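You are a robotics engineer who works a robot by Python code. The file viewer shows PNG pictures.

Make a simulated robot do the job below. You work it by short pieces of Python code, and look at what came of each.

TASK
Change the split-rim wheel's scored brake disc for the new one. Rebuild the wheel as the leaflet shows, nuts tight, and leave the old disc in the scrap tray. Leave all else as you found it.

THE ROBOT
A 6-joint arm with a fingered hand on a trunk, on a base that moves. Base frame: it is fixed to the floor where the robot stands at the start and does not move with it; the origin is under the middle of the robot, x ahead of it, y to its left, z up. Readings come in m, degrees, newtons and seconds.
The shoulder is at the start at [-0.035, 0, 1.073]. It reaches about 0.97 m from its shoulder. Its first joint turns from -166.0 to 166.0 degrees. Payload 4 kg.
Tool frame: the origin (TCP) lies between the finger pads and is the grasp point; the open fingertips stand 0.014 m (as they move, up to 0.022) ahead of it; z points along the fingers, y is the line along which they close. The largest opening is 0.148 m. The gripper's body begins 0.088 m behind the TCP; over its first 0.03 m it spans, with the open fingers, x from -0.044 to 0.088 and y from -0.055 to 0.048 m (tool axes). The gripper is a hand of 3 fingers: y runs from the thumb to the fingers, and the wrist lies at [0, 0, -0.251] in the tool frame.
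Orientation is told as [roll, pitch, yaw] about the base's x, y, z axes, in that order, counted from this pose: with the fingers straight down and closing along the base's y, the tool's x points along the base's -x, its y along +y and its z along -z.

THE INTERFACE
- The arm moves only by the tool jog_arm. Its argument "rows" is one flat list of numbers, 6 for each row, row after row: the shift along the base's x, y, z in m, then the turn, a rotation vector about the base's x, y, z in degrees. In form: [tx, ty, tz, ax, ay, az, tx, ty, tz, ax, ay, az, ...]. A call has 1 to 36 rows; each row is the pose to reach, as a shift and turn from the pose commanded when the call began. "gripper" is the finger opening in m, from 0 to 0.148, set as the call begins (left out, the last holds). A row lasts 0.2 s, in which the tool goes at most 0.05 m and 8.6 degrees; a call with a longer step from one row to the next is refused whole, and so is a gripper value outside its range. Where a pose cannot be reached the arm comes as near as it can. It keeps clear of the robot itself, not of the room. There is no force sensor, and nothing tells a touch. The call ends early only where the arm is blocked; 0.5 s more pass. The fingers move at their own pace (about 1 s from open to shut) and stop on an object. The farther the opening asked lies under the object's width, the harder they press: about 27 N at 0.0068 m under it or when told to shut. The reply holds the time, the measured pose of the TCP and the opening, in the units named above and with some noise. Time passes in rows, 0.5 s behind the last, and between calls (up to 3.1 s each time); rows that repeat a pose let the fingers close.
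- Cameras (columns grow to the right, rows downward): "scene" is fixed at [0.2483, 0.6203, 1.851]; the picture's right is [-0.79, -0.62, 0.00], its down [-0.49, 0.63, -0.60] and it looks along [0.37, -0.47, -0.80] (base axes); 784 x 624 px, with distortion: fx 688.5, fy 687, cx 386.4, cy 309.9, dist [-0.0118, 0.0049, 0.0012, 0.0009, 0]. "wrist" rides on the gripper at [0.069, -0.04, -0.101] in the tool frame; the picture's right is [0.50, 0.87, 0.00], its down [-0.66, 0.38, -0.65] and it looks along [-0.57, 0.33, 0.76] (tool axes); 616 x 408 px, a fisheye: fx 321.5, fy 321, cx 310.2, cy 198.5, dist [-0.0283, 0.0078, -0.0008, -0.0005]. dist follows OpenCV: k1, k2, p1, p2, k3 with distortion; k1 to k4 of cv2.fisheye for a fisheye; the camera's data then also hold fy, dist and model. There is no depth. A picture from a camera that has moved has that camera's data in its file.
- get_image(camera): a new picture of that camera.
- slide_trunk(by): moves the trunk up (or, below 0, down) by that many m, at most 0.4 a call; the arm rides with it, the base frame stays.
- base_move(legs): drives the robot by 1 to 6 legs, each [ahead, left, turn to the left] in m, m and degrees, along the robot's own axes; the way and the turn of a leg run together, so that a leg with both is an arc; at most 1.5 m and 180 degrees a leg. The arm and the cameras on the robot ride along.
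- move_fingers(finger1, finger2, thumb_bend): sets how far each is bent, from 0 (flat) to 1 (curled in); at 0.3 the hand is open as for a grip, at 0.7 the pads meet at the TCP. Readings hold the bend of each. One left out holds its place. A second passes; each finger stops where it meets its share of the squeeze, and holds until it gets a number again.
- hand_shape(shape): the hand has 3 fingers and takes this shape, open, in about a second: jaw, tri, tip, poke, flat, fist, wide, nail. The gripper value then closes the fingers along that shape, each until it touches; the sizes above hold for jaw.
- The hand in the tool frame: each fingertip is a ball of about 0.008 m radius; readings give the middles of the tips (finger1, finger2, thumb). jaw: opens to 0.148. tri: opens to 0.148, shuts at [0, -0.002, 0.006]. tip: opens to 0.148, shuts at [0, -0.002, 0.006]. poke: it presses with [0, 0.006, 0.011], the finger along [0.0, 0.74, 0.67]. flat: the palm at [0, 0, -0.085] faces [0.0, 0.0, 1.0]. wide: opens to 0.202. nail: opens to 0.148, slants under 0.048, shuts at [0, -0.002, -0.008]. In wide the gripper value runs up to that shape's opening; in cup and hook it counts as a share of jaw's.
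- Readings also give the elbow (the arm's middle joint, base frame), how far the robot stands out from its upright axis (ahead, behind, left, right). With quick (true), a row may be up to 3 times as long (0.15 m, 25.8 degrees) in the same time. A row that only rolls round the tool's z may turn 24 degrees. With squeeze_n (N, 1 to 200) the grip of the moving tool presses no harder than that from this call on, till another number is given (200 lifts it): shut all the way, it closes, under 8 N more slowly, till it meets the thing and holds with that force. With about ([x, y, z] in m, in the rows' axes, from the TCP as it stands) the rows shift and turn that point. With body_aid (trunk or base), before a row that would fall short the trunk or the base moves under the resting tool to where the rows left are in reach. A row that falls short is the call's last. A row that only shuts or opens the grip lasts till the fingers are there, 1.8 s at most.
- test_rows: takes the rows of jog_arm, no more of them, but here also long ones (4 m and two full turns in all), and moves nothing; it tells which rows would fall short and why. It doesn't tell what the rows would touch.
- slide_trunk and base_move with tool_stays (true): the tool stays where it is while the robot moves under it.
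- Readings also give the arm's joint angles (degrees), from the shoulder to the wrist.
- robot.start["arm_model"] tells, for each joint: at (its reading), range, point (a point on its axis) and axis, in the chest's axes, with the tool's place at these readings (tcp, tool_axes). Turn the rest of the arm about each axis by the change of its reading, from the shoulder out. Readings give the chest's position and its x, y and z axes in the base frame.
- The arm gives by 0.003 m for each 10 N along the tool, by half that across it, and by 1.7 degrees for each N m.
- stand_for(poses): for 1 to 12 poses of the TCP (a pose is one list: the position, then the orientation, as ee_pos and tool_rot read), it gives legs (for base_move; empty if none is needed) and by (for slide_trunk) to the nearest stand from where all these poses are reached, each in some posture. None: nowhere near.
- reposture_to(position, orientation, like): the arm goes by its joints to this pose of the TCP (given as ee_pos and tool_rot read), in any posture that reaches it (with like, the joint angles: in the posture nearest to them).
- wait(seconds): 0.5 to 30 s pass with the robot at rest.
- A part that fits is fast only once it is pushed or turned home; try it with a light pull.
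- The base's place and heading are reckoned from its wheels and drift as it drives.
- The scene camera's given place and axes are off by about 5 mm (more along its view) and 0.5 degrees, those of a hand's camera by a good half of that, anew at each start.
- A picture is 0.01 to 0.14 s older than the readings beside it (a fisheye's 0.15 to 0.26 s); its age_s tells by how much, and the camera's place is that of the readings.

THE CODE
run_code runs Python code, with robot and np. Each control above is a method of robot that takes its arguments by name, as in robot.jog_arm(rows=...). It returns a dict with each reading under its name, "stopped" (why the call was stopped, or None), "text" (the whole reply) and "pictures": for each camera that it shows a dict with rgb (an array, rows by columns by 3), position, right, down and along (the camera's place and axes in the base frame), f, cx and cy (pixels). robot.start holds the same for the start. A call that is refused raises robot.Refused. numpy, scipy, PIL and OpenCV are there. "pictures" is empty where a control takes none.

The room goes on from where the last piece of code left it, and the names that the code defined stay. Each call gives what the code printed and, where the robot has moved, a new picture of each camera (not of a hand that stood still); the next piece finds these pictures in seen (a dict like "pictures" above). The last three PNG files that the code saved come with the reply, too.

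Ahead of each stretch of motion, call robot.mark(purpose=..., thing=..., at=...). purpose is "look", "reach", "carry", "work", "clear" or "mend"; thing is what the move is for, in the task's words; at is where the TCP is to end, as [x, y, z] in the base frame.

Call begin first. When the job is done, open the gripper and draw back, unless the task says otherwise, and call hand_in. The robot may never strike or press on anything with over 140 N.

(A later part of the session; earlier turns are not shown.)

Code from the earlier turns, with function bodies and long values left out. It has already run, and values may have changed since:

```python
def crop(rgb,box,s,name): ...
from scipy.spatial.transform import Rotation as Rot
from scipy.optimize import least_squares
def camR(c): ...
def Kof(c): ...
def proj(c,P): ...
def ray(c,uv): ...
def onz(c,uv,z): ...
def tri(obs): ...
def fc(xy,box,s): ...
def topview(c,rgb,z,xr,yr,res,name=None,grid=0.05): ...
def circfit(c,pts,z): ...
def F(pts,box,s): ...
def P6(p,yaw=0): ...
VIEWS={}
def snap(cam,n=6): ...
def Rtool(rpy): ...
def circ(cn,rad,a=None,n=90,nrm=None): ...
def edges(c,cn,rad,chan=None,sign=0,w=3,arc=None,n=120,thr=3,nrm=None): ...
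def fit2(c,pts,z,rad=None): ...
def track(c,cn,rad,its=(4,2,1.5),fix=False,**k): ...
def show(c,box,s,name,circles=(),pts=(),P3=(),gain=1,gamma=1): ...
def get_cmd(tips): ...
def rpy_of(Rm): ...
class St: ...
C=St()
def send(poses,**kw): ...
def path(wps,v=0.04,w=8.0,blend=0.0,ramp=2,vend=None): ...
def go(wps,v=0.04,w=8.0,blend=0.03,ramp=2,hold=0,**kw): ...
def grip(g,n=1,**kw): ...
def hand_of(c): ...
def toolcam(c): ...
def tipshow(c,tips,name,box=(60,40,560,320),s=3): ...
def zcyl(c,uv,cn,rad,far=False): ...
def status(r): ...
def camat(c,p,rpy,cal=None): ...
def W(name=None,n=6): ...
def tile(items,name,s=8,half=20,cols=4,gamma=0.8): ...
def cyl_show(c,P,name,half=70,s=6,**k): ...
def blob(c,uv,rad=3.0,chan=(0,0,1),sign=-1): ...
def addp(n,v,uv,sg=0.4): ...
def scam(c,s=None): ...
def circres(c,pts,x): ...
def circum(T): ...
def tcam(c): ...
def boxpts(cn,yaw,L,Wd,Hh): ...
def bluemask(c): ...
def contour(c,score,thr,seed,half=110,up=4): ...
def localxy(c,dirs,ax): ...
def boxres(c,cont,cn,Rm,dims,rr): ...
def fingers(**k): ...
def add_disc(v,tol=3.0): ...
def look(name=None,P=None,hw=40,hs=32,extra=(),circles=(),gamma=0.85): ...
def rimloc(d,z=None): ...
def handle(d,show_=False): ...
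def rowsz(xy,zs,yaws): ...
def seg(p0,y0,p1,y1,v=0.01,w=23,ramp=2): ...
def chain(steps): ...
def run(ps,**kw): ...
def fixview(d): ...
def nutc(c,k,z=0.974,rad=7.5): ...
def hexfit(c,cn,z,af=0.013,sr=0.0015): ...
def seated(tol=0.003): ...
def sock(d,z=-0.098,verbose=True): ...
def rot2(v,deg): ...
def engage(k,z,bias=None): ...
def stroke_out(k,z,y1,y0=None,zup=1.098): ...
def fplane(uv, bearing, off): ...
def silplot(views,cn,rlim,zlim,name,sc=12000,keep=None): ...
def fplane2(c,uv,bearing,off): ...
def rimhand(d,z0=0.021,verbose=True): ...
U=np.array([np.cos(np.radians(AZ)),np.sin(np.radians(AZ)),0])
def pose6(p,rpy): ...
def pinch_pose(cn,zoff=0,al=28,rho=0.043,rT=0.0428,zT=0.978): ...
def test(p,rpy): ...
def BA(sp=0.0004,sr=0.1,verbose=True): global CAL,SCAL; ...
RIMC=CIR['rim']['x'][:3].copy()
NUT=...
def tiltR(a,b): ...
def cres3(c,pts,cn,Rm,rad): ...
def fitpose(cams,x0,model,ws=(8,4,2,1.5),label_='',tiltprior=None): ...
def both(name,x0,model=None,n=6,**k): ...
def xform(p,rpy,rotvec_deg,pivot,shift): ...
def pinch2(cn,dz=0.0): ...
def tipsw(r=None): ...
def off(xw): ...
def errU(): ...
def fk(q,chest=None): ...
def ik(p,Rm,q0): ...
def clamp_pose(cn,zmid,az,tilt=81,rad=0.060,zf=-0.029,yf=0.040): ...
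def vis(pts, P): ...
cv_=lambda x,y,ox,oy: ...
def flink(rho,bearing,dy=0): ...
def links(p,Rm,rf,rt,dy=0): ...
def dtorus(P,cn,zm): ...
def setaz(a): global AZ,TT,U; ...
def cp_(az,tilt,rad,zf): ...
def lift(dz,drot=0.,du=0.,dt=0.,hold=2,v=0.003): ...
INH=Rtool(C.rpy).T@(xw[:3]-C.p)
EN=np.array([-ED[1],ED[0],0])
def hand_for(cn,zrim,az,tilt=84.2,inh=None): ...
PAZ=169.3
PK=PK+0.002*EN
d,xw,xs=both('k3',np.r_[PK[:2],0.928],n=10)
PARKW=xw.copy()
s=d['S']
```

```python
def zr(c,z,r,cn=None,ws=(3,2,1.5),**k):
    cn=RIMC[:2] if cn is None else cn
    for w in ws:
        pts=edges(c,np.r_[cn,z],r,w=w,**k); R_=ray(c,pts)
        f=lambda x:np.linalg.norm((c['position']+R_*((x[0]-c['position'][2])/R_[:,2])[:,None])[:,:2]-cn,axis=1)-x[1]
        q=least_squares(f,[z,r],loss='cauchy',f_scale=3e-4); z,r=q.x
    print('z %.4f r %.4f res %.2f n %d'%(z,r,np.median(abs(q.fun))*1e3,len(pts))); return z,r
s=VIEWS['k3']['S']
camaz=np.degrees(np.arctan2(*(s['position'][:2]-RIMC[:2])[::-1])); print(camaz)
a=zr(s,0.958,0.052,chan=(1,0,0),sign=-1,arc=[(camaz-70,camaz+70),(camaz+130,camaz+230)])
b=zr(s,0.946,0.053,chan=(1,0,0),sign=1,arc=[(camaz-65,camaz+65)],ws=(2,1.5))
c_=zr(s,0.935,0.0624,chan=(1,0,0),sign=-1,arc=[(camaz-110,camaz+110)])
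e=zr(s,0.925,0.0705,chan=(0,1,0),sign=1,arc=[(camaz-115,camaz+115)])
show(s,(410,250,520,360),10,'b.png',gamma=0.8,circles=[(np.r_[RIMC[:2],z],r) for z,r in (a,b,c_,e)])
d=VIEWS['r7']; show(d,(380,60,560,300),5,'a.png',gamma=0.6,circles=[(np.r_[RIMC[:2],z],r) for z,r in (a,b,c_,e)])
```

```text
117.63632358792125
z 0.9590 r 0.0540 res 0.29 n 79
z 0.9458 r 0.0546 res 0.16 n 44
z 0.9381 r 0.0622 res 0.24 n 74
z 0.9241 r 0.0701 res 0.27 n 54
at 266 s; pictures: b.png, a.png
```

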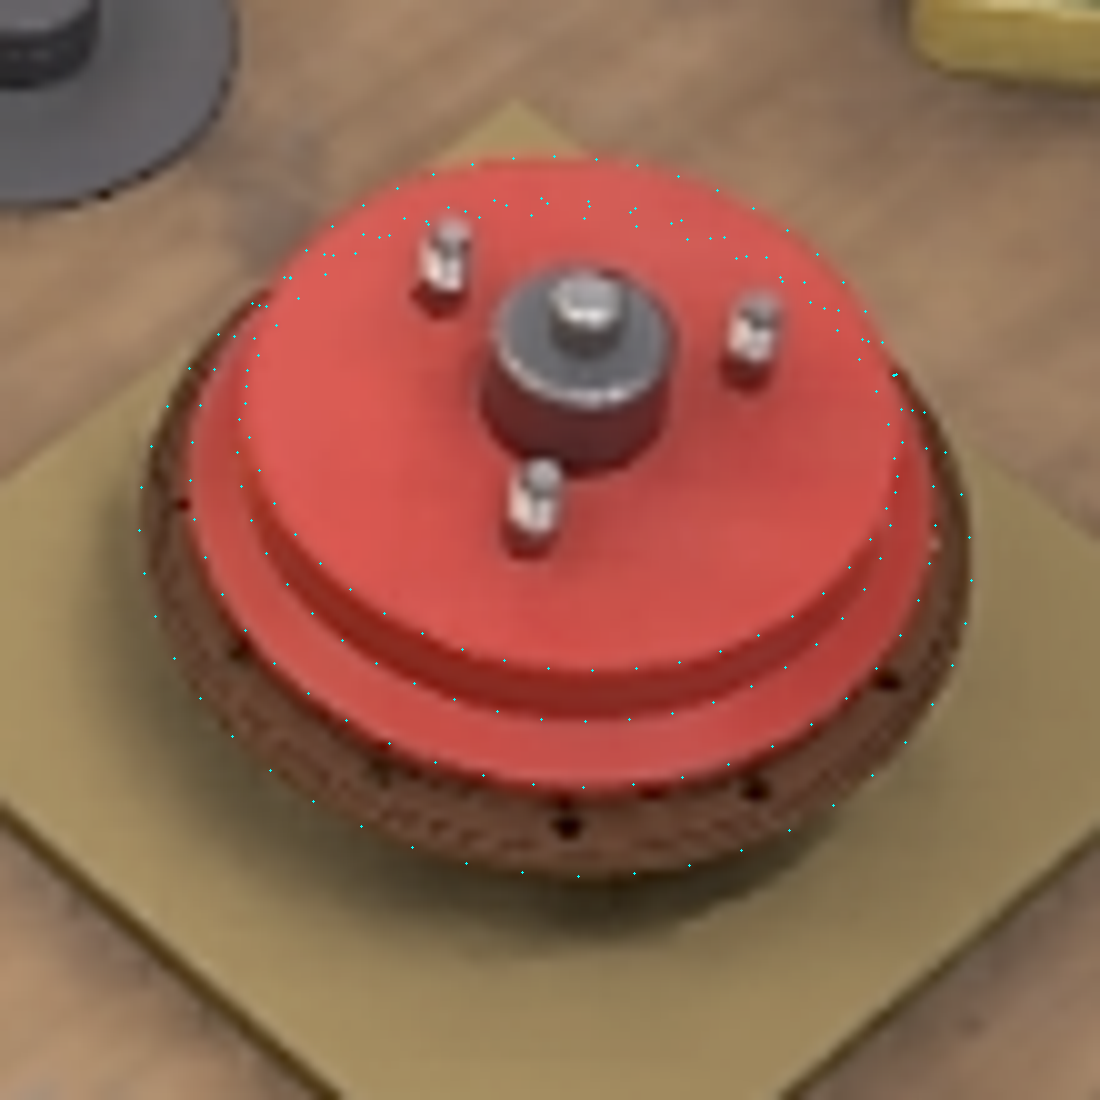

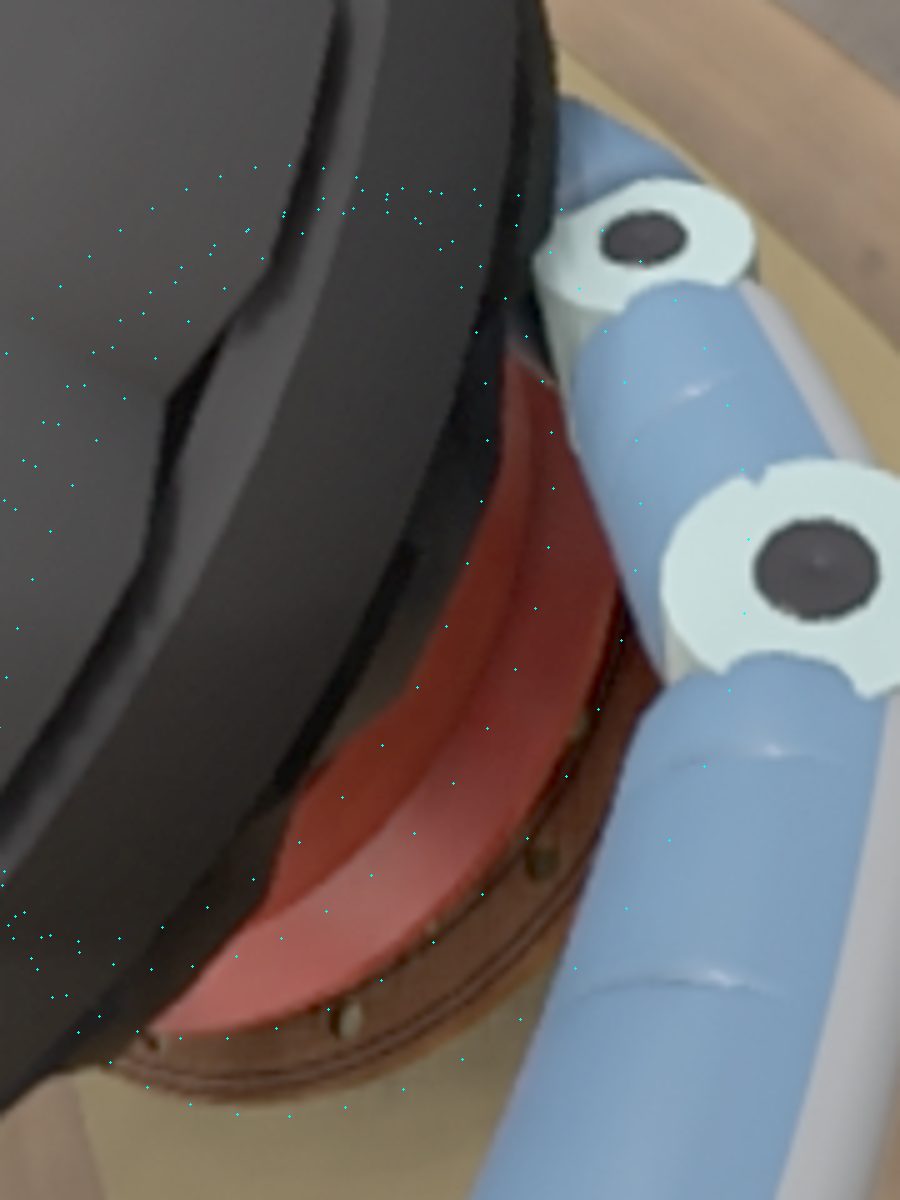

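```python
LRZ=0.960; YW=-10.
def check(wps,v=0.04,w=8,blend=0.03,ramp=2,rf=0.088,rt=0.088,tyre=True,every=1):
    ps=path(wps,v,w,blend,ramp); q=np.array(C.r['joint angles'])[[0,1,3,4,5,6]]
    for i,(p,o) in enumerate(ps):
        q,e=ik(p,Rtool(o),q); L=links(p,Rtool(o),rf,rt)
        if i%every==0 or i==len(ps)-1: print(p.round(3),o.round(0),q.round(0),round(e,3),'tyre',round(min(dtorus(l,PARKW,0.905).min() for l in L)*1e3,1) if tyre else '','low',min((l[:,2]-l[:,3]).min() for l in L).round(3))
    rows=[]
    for p,o in ps[:36]: rows+=list(map(float,np.r_[p-C.p,Rot.from_matrix(Rtool(o)@Rtool(C.rpy).T).as_rotvec(degrees=True)]))
    print(len(ps),robot.test_rows(rows=rows)['text'][:300]); return ps
w1=C.p+0.052*U+[0,0,0.004]
wps=[pose6(w1,C.rpy),(0.466,0.435,1.0,73,-68,0),(0.52,0.25,1.075,35,-30,0),(0.578,0.02,1.05,YW+5,-3,0),(*RIMC[:2],1.005,YW,0,0)]
ps=check(wps,v=0.04,w=8,blend=0.03)
q=np.array([95,20,110,0,50,-100.])
for nm,P_,y in (('wheel',(*RIMC[:2],0.96),YW),('rim spot',(0.6,0.19,0.905),YW),('spacer',(0.715,0.13,0.905),YW),('scrap',(0.82,0.51,0.9),YW),('new',(0.91,0.18,0.915),YW+8)):
    qq,e=ik(np.array(P_),Rtool([0,0,y]),q); print(nm,qq.round(0),round(e,3))
s=VIEWS['k3']['S']; print('yellow',onz(s,[(255,357),(367,253),(170,294)],0.893).round(3),'red',onz(s,[(169,376),(231,456),(100,548),(44,456)],0.895).round(3),'plate',onz(s,[(391,315),(467,376),(535,319)],0.888).round(3))
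```

```text
[0.504 0.436 0.913] [-84.   0.  79.] [ -2.  51. 125. -86.  83.   4.] 0.0 tyre 15.0 low 0.861
[0.472 0.441 0.929] [-81.   0.  78.] [ -6.  46. 126. -80.  82.   1.] 0.0 tyre 26.8 low 0.877
[0.468 0.438 0.967] [-74.   0.  75.] [ -6.  35. 129. -75.  77.  -8.] 0.0 tyre 28.9 low 0.916
[0.469 0.427 0.998] [-67.   0.  72.] [ -4.  26. 130. -70.  72. -16.] 0.0 tyre 39.1 low 0.948
[0.475 0.404 1.013] [-62.   0.  67.] [ -0.  20. 132. -65.  69. -22.] 0.0 tyre 40.7 low 0.964
[0.483 0.377 1.023] [-56.   0.  61.] [  5.  14. 133. -60.  66. -27.] 0.0 tyre 47.2 low 0.977
[0.491 0.351 1.034] [-51.   0.  56.] [ 10.   9. 134. -55.  63. -33.] 0.0 tyre 60.5 low 0.99
[0.498 0.325 1.045] [-45.   0.  50.] [ 17.   4. 134. -50.  60. -40.] 0.0 tyre 75.0 low 1.003
[0.506 0.298 1.055] [-40.   0.  45.] [ 25.  -0. 134. -43.  58. -47.] 0.0 tyre 87.5 low 1.017
[0.514 0.272 1.066] [-34.   0.  39.] [ 33.  -4. 134. -37.  56. -56.] 0.0 tyre 100.4 low 1.03
[0.522 0.242 1.072] [-29.   0.  34.] [ 42.  -6. 134. -30.  54. -64.] 0.0 tyre 113.3 low 1.04
[0.531 0.207 1.07 ] [-25.   0.  27.] [ 52.  -6. 134. -24.  52. -72.] 0.0 tyre 127.1 low 1.041
[0.54  0.17  1.066] [-21.   0.  21.] [ 63.  -6. 133. -18.  50. -80.] 0.0 tyre 148.9 low 1.04
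[0.549 0.134 1.062] [-16.   0.  15.] [ 73.  -4. 132. -12.  48. -88.] 0.0 tyre 178.2 low 1.039
[0.559 0.097 1.058] [-12.   0.   8.] [ 83.  -1. 130.  -6.  48. -95.] 0.0 tyre 212.8 low 1.038
[0.568 0.061 1.054] [-8.  0.  2.] [  92.    3.  127.   -0.   48. -102.] 0.0 tyre 251.2 low 1.037
[0.576 0.025 1.046] [-4.  0. -4.] [ 100.    7.  125.    5.   49. -107.] 0.0 tyre 278.3 low 1.032
[ 0.581 -0.003  1.02 ] [-1.  0. -8.] [ 105.   13.  124.    9.   46. -110.] 0.0 tyre 287.2 low 1.008
[ 0.582 -0.014  1.005] [  0.   0. -10.] [ 106.   15.  124.   11.   44. -112.] 0.0 tyre 290.9 low 0.994
19 every row is in reach
fingertips at the last pose, as now bent (base frame): [[0.515, 0.042, 1.002], [0.665, 0.016, 1.002], [0.573, -0.069, 1.0]]
wheel [ 106.   20.  126.   12.   36. -114.] 0.0
rim spot [ 74.  23. 128.  16.  27. -86.] 0.0
spacer [ 83.  35. 106.  12.  38. -90.] 0.0
scrap [ 50.  66.  37.   6.  73. -50.] 0.0
new [ 79.  62.  48.   8.  69. -87.] 0.0
yellow [[ 0.803  0.271  0.893]
 [ 0.801 -0.02   0.893]
 [ 1.016  0.27   0.893]] red [[0.886 0.384 0.895]
 [0.706 0.42  0.895]
 [0.75  0.629 0.895]
 [0.927 0.595 0.895]] plate [[ 0.681  0.062  0.888]
 [ 0.508  0.083  0.888]
 [ 0.48  -0.084  0.888]]
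at 266 s; pictures: scene, wrist
```

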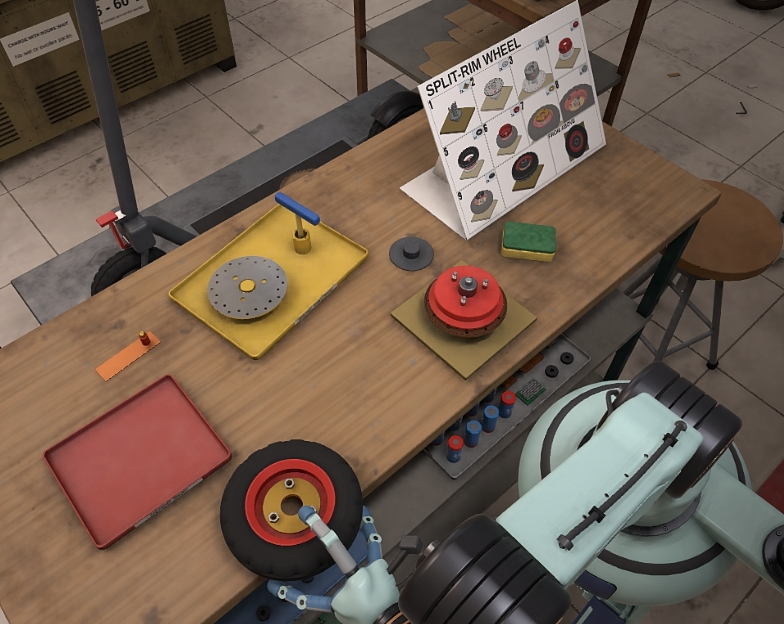

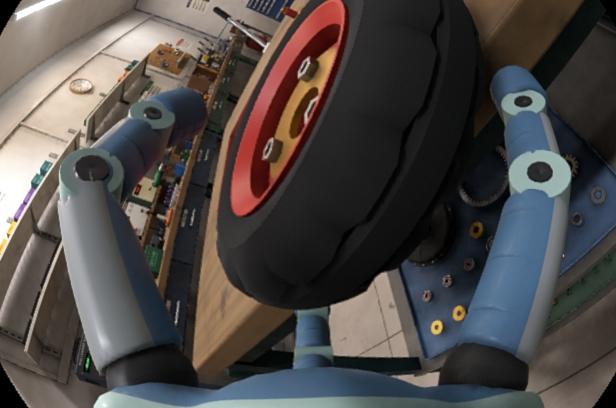

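```python
YW=20.
robot.mark(purpose='reach',thing='lower rim',at=[float(RIMC[0]),float(RIMC[1]),0.96])
wps=[pose6(w1,C.rpy),(0.466,0.435,1.0,75,-68,0),(0.52,0.25,1.07,52,-30,0),(0.579,0.01,1.045,YW+3,-2,0),(*RIMC[:2],1.005,YW,0,0)]
go(wps,v=0.04,w=8,blend=0.03,hold=1,gripper=0.16)
d=W('l0'); d['S']=scam(snap('scene'))
pv,cn,rad,md,n=track(d,[*RIMC[:2],0.938],0.0622,its=(8,4,2),chan=(1,0,0),sign=-1,thr=6); print(cn,rad,md,n)
show(d,(0,0,616,408),2.5,'a.png',gamma=0.8,circles=[(np.r_[RIMC[:2],z],r) for z,r in ((0.96,0.054),(0.938,0.0622),(0.927,0.07))],P3=[np.r_[RIMC[:2],0.9863]]+[np.r_[NUT[k],0.9777] for k in 'ABC'])
```

```text
t 270.1 cmd [ 0.5824 -0.0142  1.005 ] [ 0.  0. 20.] | cam err mm [1.  1.  0.5] deg [ 0.29 -0.15  0.24] rd [-0.9 -0.7  1.6] | w 0.1585 [0.25, 0.25, 0.19] j7 -142.8 
[ 0.5844 -0.0166  0.938 ] 0.06334834958549193 0.000590478205113161 70
at 270 s; pictures: scene, wrist, a.png
```

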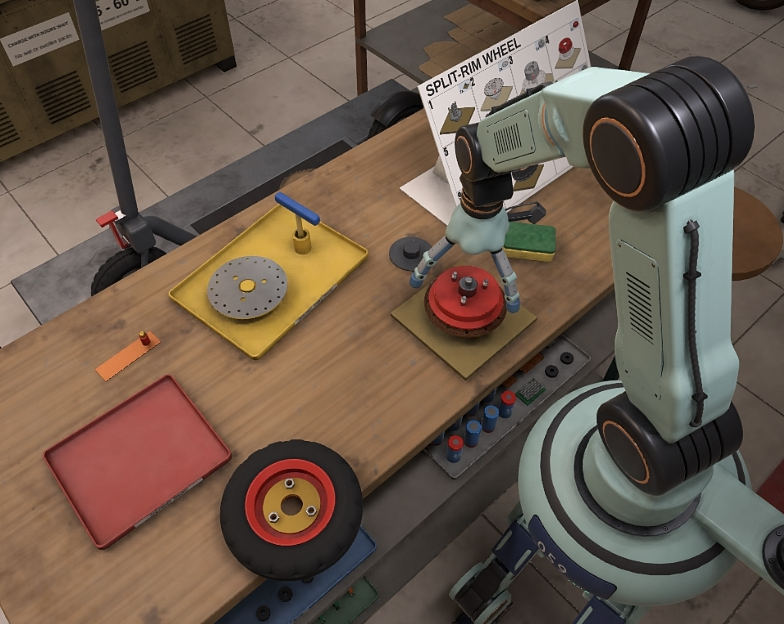

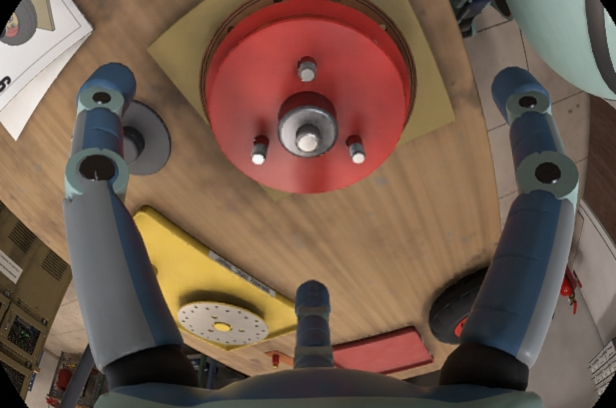

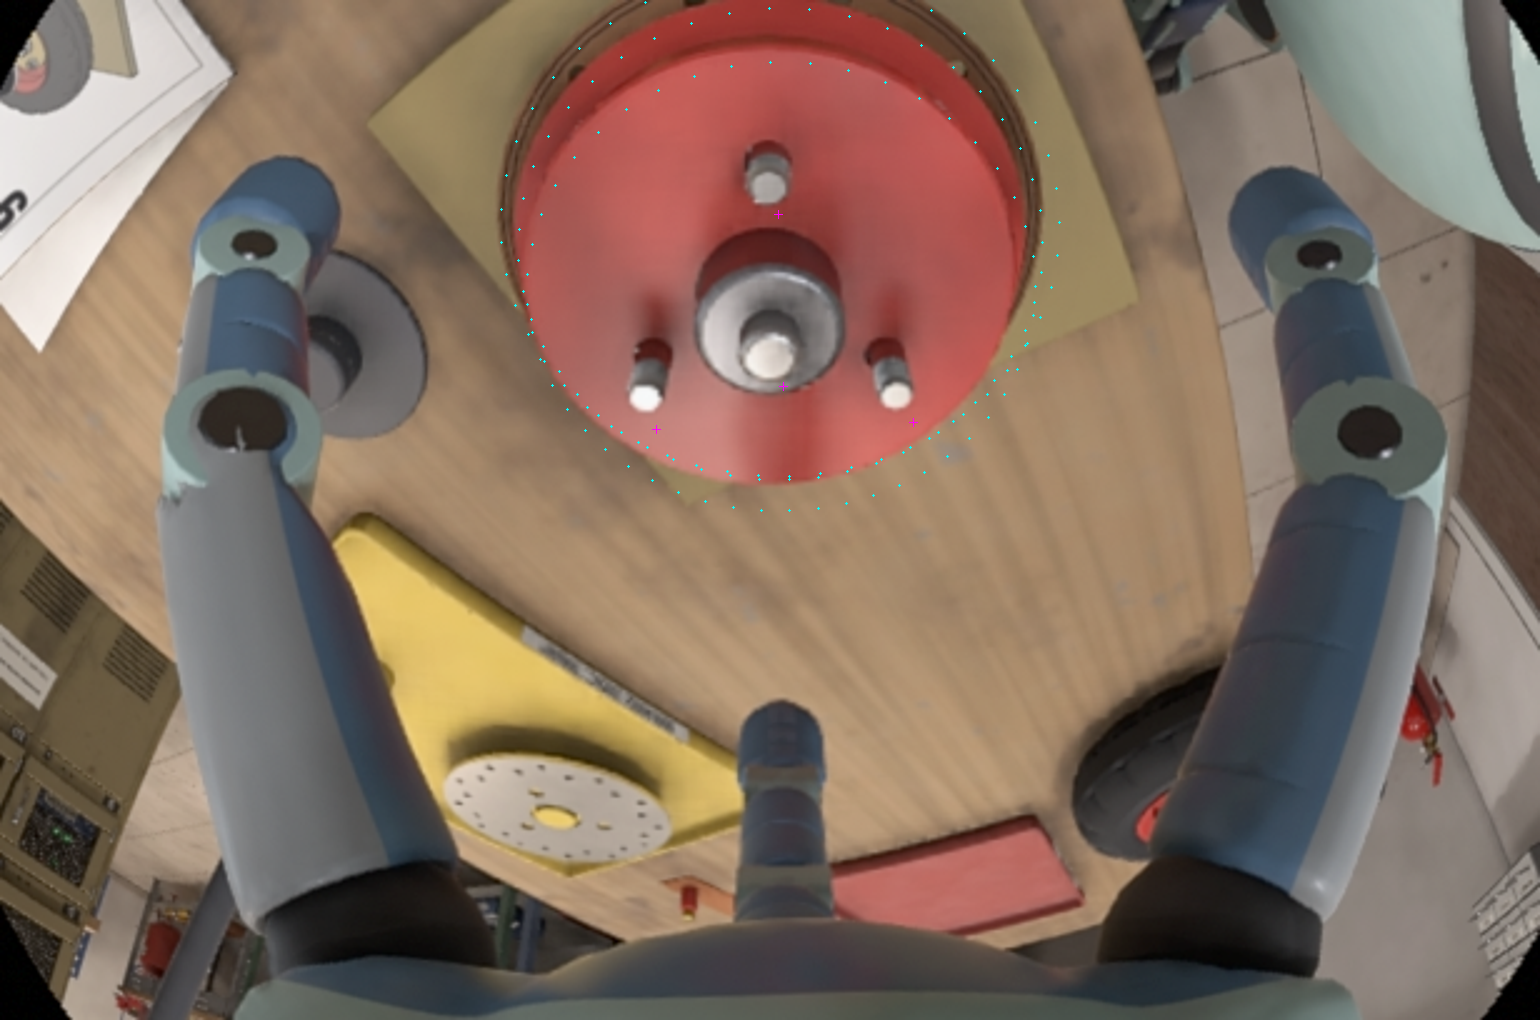

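```python
d=W('l0'); print(d['raw'].get('age_s'), hand_of(d['raw'])[0]-C.p)
show(d,(150,0,460,230),4.5,'a.png',gamma=0.8,circles=[(np.r_[RIMC[:2],z],r) for z,r in ((0.96,0.054),(0.938,0.0622),(0.927,0.07))],P3=[np.r_[RIMC[:2],0.9863]]+[np.r_[NUT[k],0.9777] for k in 'ABC'])
```

```text
0.25 [0.001  0.001  0.0005]
at 270 s; pictures: a.png
```

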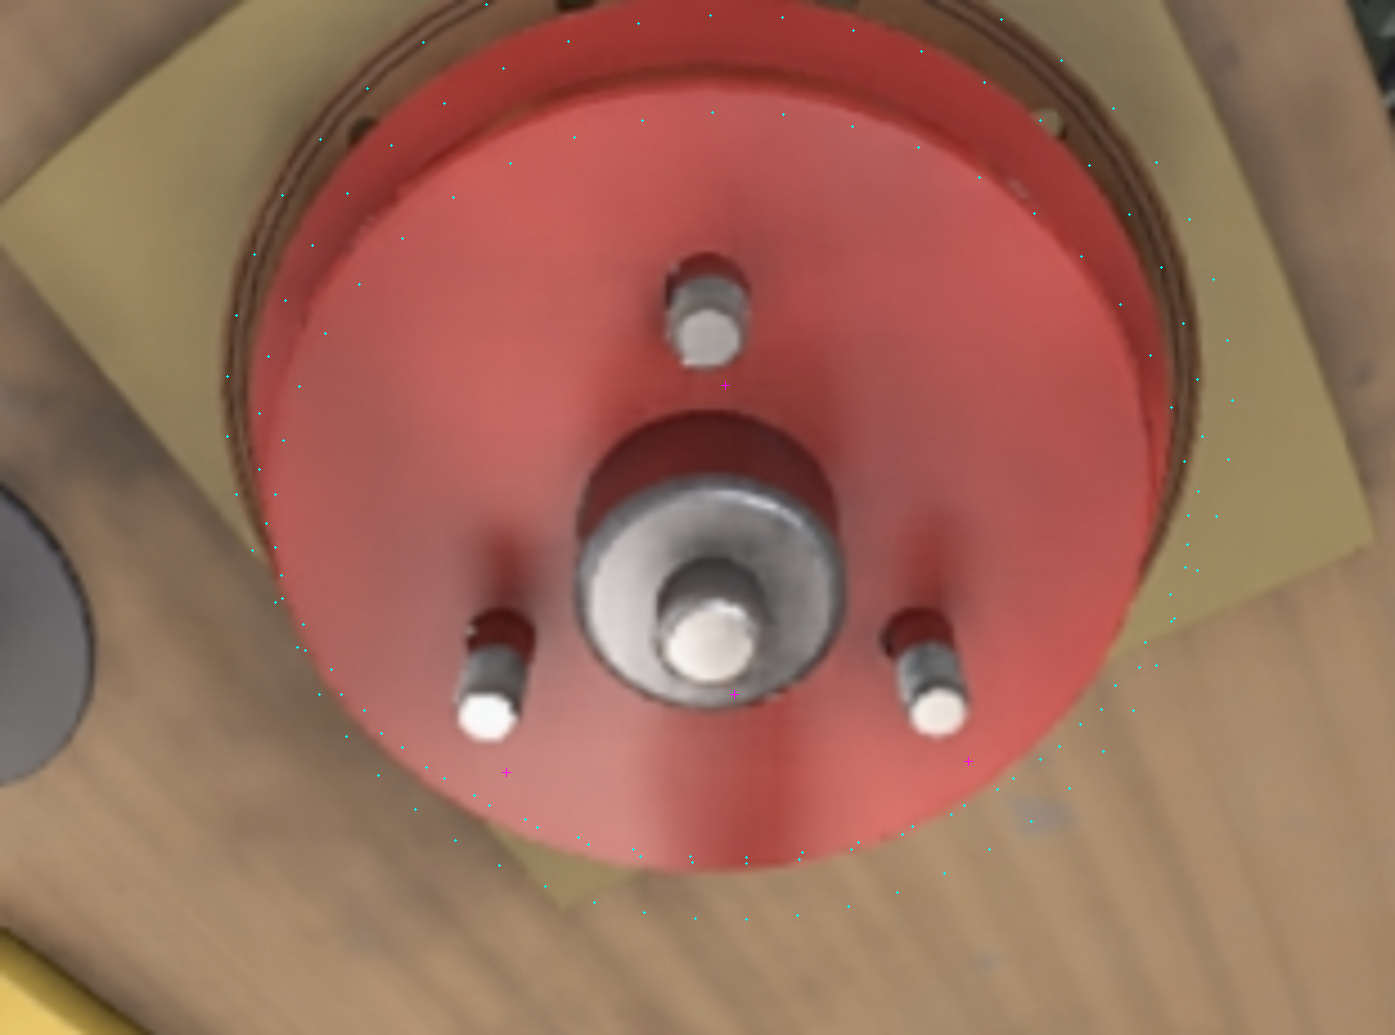

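```python
go([(*RIMC[:2],0.9605,YW)],v=0.02,ramp=2,gripper=0.14)
r=grip(0.0); print(r['fingertips'])
d=W('l1')
robot.mark(purpose='carry',thing='lower rim',at=[0.60,0.19,0.906])
go([(*RIMC[:2],0.9705,YW)],v=0.005,ramp=1,hold=3); print(C.r['fingertips'])
d=W('l2',10); d['S']=scam(snap('scene',8))
pv,cn,rad,md,n=track(d,[*RIMC[:2],0.970],0.054,its=(5,3,2),chan=(1,-0.5,0),sign=-1,thr=3); print(cn,rad,md,n)
show(d,(130,0,490,300),4,'a.png',gamma=0.8,circles=[(np.r_[RIMC[:2],0.970],0.054)],P3=[np.r_[RIMC[:2],0.9863]]+[np.r_[NUT[k],0.9777] for k in 'ABC'])
```

```text
t 271.4 cmd [ 0.5824 -0.0142  0.9605] [ 0.  0. 20.] | cam err mm [ 1.9  0.5 -0.4] deg [ 0.03 -0.16  0.29] rd [ 0.3  0.4 -0.5] | w 0.1394 [0.33, 0.33, 0.32] j7 -144.0 
t 273.8 cmd [ 0.5824 -0.0142  0.9605] [ 0.  0. 20.] | cam err mm [ 1.9  0.7 -0.4] deg [-0.   -0.17  0.26] rd [ 0.3  0.6 -0.5] | w 0.0997 [0.43, 0.43, 0.43] j7 -143.9 
[[0.0501, 0.0288, 0.0058], [-0.0497, 0.0287, 0.0058], [-0.0001, -0.0602, 0.0064]]
t 274.8 cmd [ 0.5824 -0.0142  0.9705] [ 0.  0. 20.] | cam err mm [1.1 0.3 0.5] deg [ 0.13 -0.18  0.33] rd [ 0.8 -0.8  1. ] | w 0.0988 [0.43, 0.43, 0.43] j7 -143.6 
[[0.0501, 0.0288, 0.0058], [-0.0497, 0.0287, 0.0058], [-0.0001, -0.0602, 0.0064]]
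[ 0.5826 -0.015   0.97  ] 0.05364278731270577 0.00011943767618976739 100
at 275 s; pictures: scene, wrist, a.png
```

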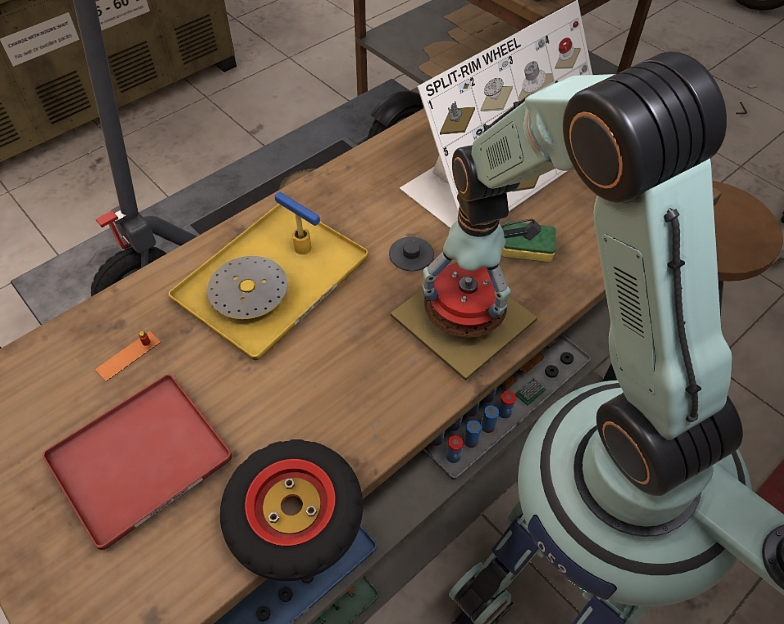

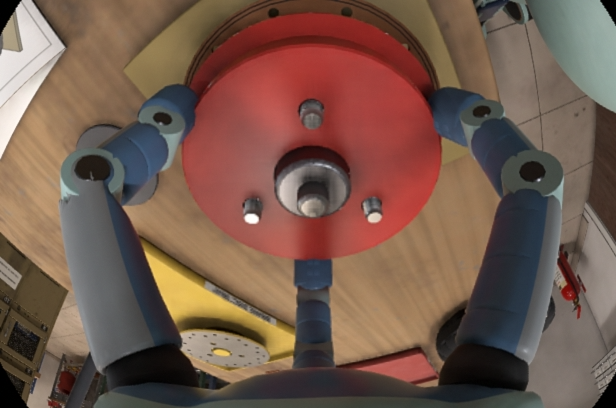

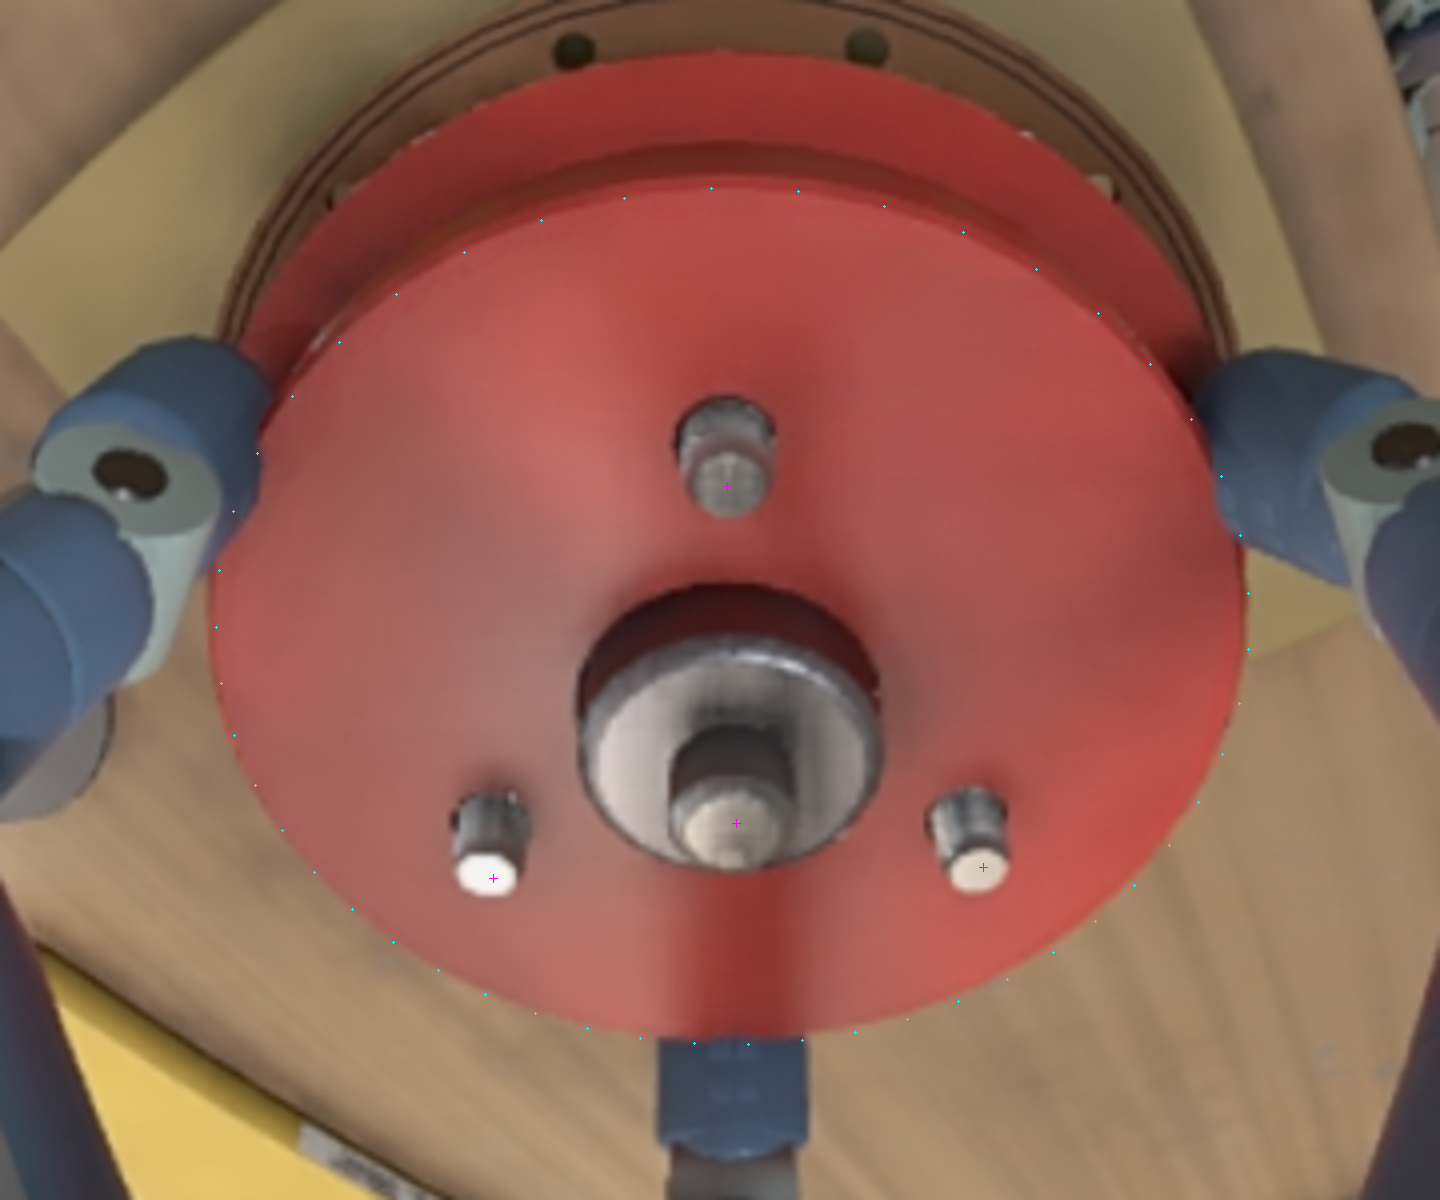

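```python
LRP=np.array([0.60,0.19])
go([(*RIMC[:2],1.035,YW),(*LRP,1.0,YW),(*LRP,0.918,YW)],v=0.035,blend=0.014,ramp=3)
go([(*LRP,0.906,YW)],v=0.005,ramp=1,hold=2)
d=W('l3',8); d['S']=s=scam(snap('scene',8))
pv,cn,rad,md,n=track(d,[*LRP,0.9055],0.054,its=(5,3,2),chan=(1,-0.5,0),sign=-1,thr=3); print(cn,rad,md,n)
show(d,(130,0,490,300),3,'a.png',gamma=0.8,circles=[(np.r_[LRP,0.9055],0.054)])
show(s,(410,250,520,360),10,'b.png',gamma=0.8)
```

```text
t 277.7 cmd [0.6   0.19  0.918] [ 0.  0. 20.] | cam err mm [ 2.   1.6 -0.4] deg [ 0.04 -0.12  0.26] rd [ 0.5 -0.3 -0.8] | w 0.0984 [0.43, 0.43, 0.43] j7 -115.5 
t 278.8 cmd [0.6   0.19  0.906] [ 0.  0. 20.] | cam err mm [1.  0.  0.8] deg [ 0.09 -0.15  0.22] rd [-0.6  0.3 -0.4] | w 0.0984 [0.43, 0.43, 0.43] j7 -116.3 
[0.5998 0.1888 0.9055] 0.054056158809834574 0.00012318398984918072 107
at 279 s; pictures: scene, wrist, a.png, b.png
```

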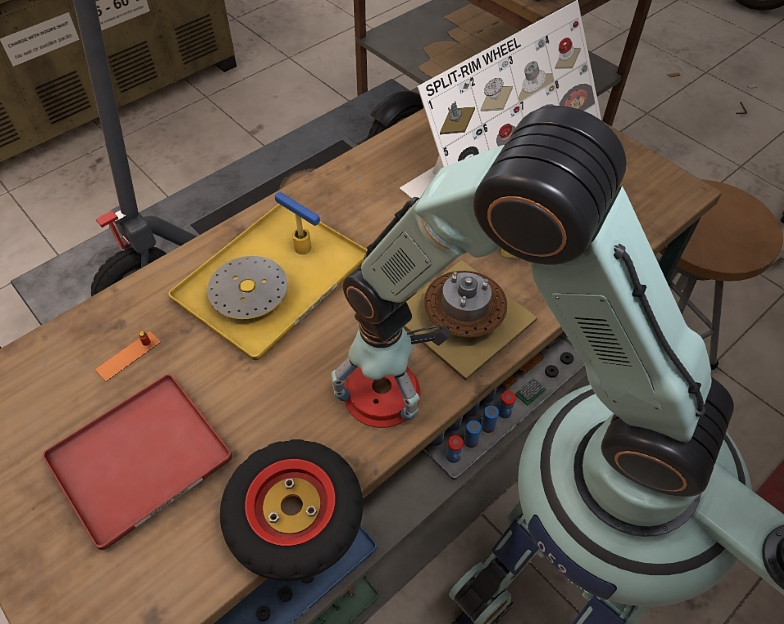

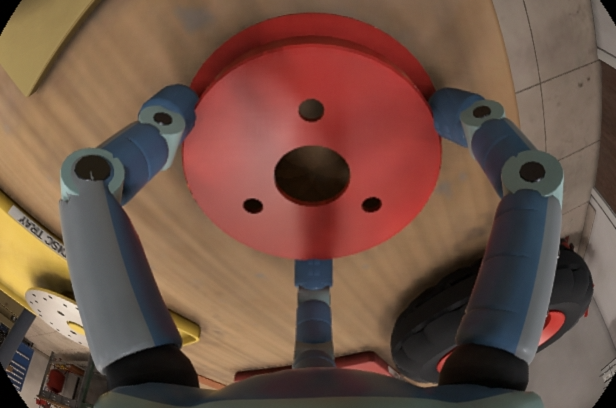

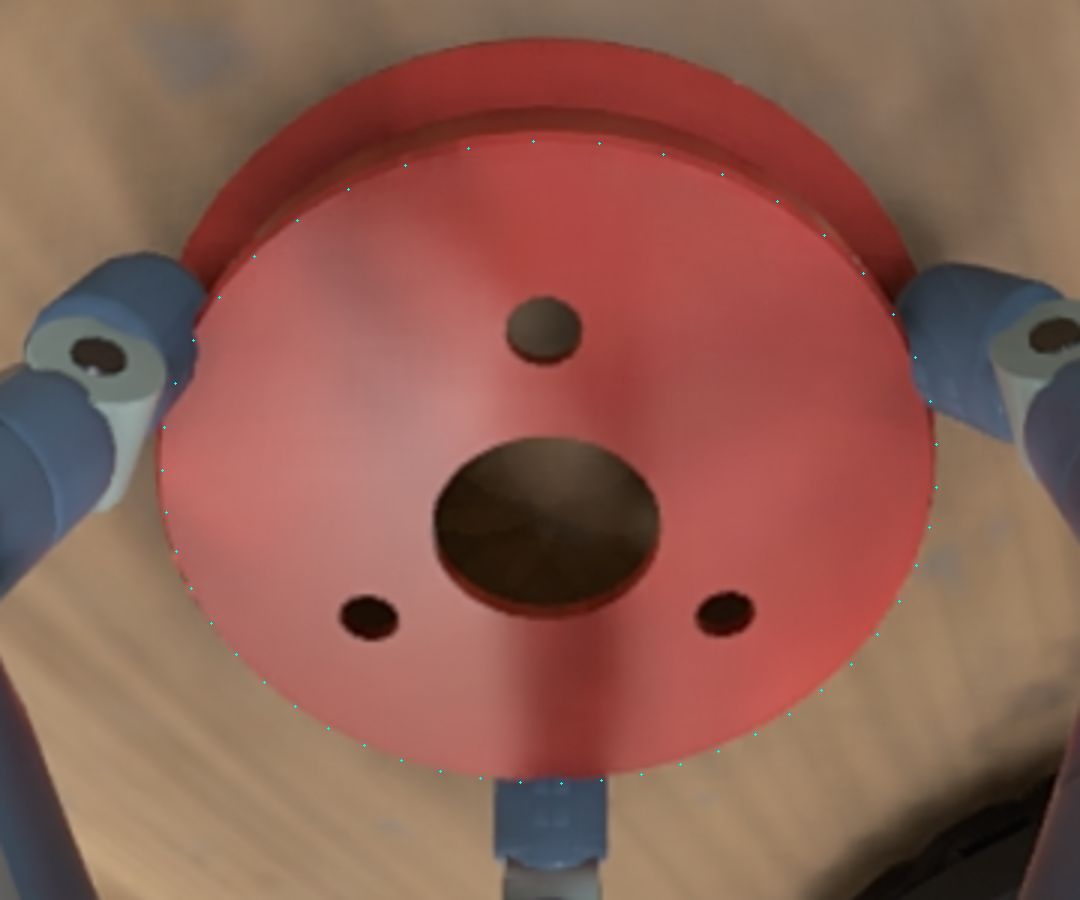

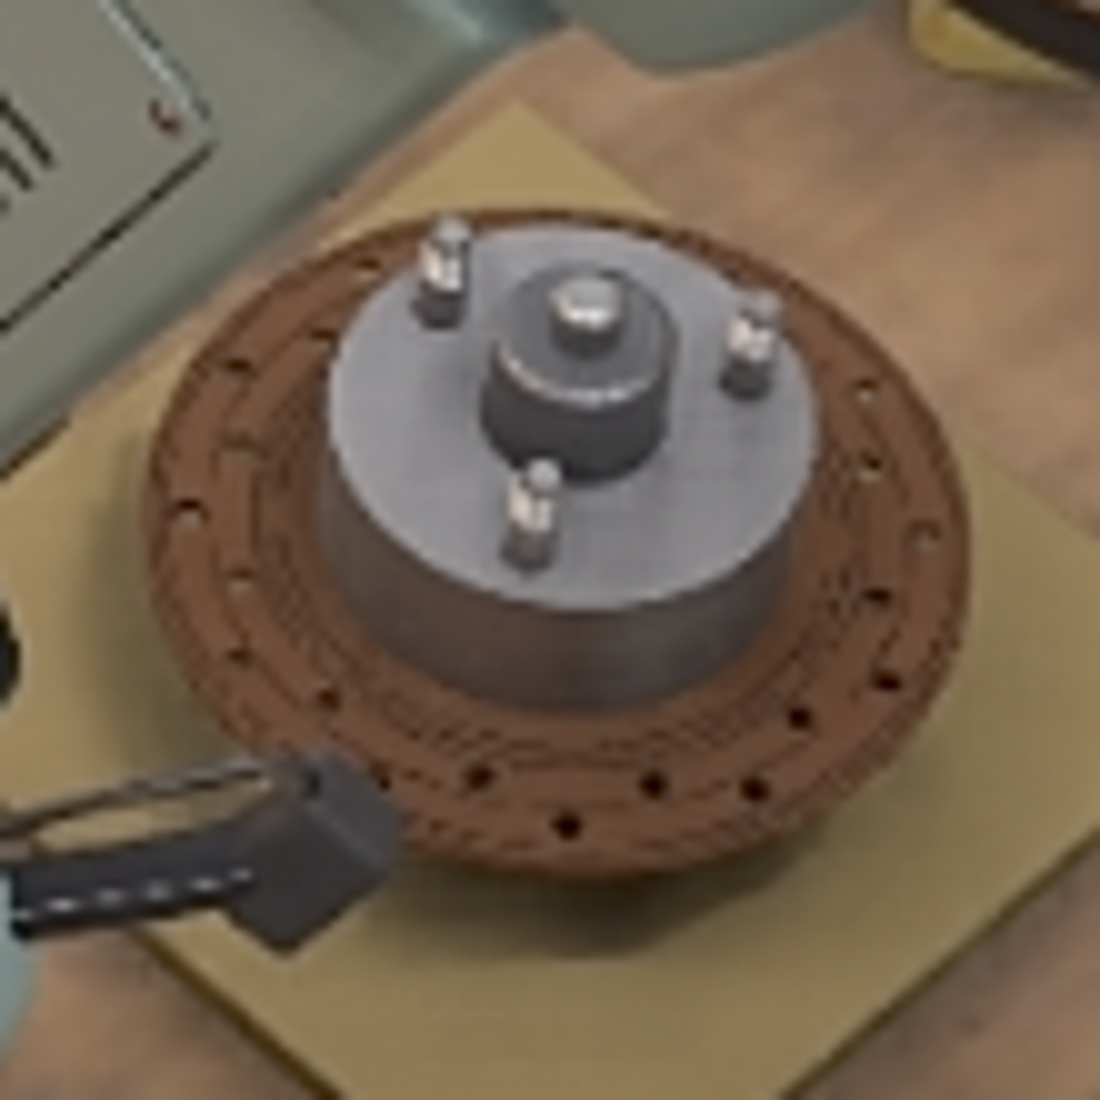

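```python
s=VIEWS['l3']['S']
a=zr(s,0.957,0.040,chan=(0,0,1),sign=-1); e=zr(s,0.927,0.07,chan=(0,1,0),sign=1,arc=[(camaz+100,camaz+260)])
robot.mark(purpose='clear',thing='lower rim',at=[0.60,0.19,0.95])
r=grip(0.125)
d=W('l4',6)
pv,cn,rad,md,n=track(d,[*LRP,0.9055],0.054,its=(5,3,2),chan=(1,-0.5,0),sign=-1,thr=3); print(cn,rad,md,n)
robot.mark(purpose='reach',thing='spacer',at=[float(RIMC[0]),float(RIMC[1]),0.952])
go([(*LRP,0.955,YW),(0.588,0.06,1.02,YW),(*RIMC[:2],1.02,YW),(*RIMC[:2],0.952,YW)],v=0.035,blend=0.03,ramp=3,hold=1)
r=grip(0.0); print(r['fingertips'])
robot.mark(purpose='carry',thing='spacer',at=[0.735,0.13,0.906])
go([(*RIMC[:2],0.962,YW)],v=0.005,ramp=1,hold=2); print(C.r['fingertips'])
d=W('s2',10); d['S']=scam(snap('scene',8))
pv,cn,rad,md,n=track(d,[*RIMC[:2],0.967],0.040,its=(5,3,2),chan=(0,0,1),sign=-1,thr=3); print(cn,rad,md,n)
show(d,(130,0,490,300),4,'a.png',gamma=0.8,circles=[(np.r_[RIMC[:2],0.967],0.040)],P3=[np.r_[RIMC[:2],0.9863]]+[np.r_[NUT[k],0.9777] for k in 'ABC'])
```

```text
z 0.9573 r 0.0401 res 0.12 n 114
z 0.9270 r 0.0698 res 0.14 n 54
t 280.2 cmd [0.6   0.19  0.906] [ 0.  0. 20.] | cam err mm [1.1 0.  1.4] deg [ 0.09 -0.17  0.21] rd [-0.5  0.3  0.1] | w 0.1269 [0.36, 0.36, 0.36] j7 -116.2 
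[0.5991 0.1885 0.9055] 0.052619053990912774 0.00010772902649942157 104
t 283.0 cmd [ 0.5824 -0.0142  0.952 ] [ 0.  0. 20.] | cam err mm [-0.   0.5  0.1] deg [ 0.1  -0.13  0.42] rd [-0.1 -0.4  1.5] | w 0.1267 [0.36, 0.36, 0.36] j7 -144.5 
t 285.7 cmd [ 0.5824 -0.0142  0.952 ] [ 0.  0. 20.] | cam err mm [-0.3  0.7 -0.3] deg [ 0.03 -0.16  0.36] rd [-0.3 -0.2  1.1] | w 0.0737 [0.51, 0.5, 0.49] j7 -144.4 
[[0.0379, 0.0217, 0.0057], [-0.0374, 0.0222, 0.0062], [0.0007, -0.0459, 0.0061]]
t 286.6 cmd [ 0.5824 -0.0142  0.962 ] [ 0.  0. 20.] | cam err mm [1.6 0.7 0.6] deg [ 0.05 -0.16  0.36] rd [-0.9  0.6  1.3] | w 0.0731 [0.51, 0.5, 0.49] j7 -143.8 
[[0.0379, 0.0217, 0.0057], [-0.0377, 0.0226, 0.0057], [-0.0001, -0.0451, 0.0061]]
[ 0.5832 -0.0143  0.967 ] 0.04027986999684607 5.9890161436457895e-05 116
at 287 s; pictures: scene, wrist, a.png
```

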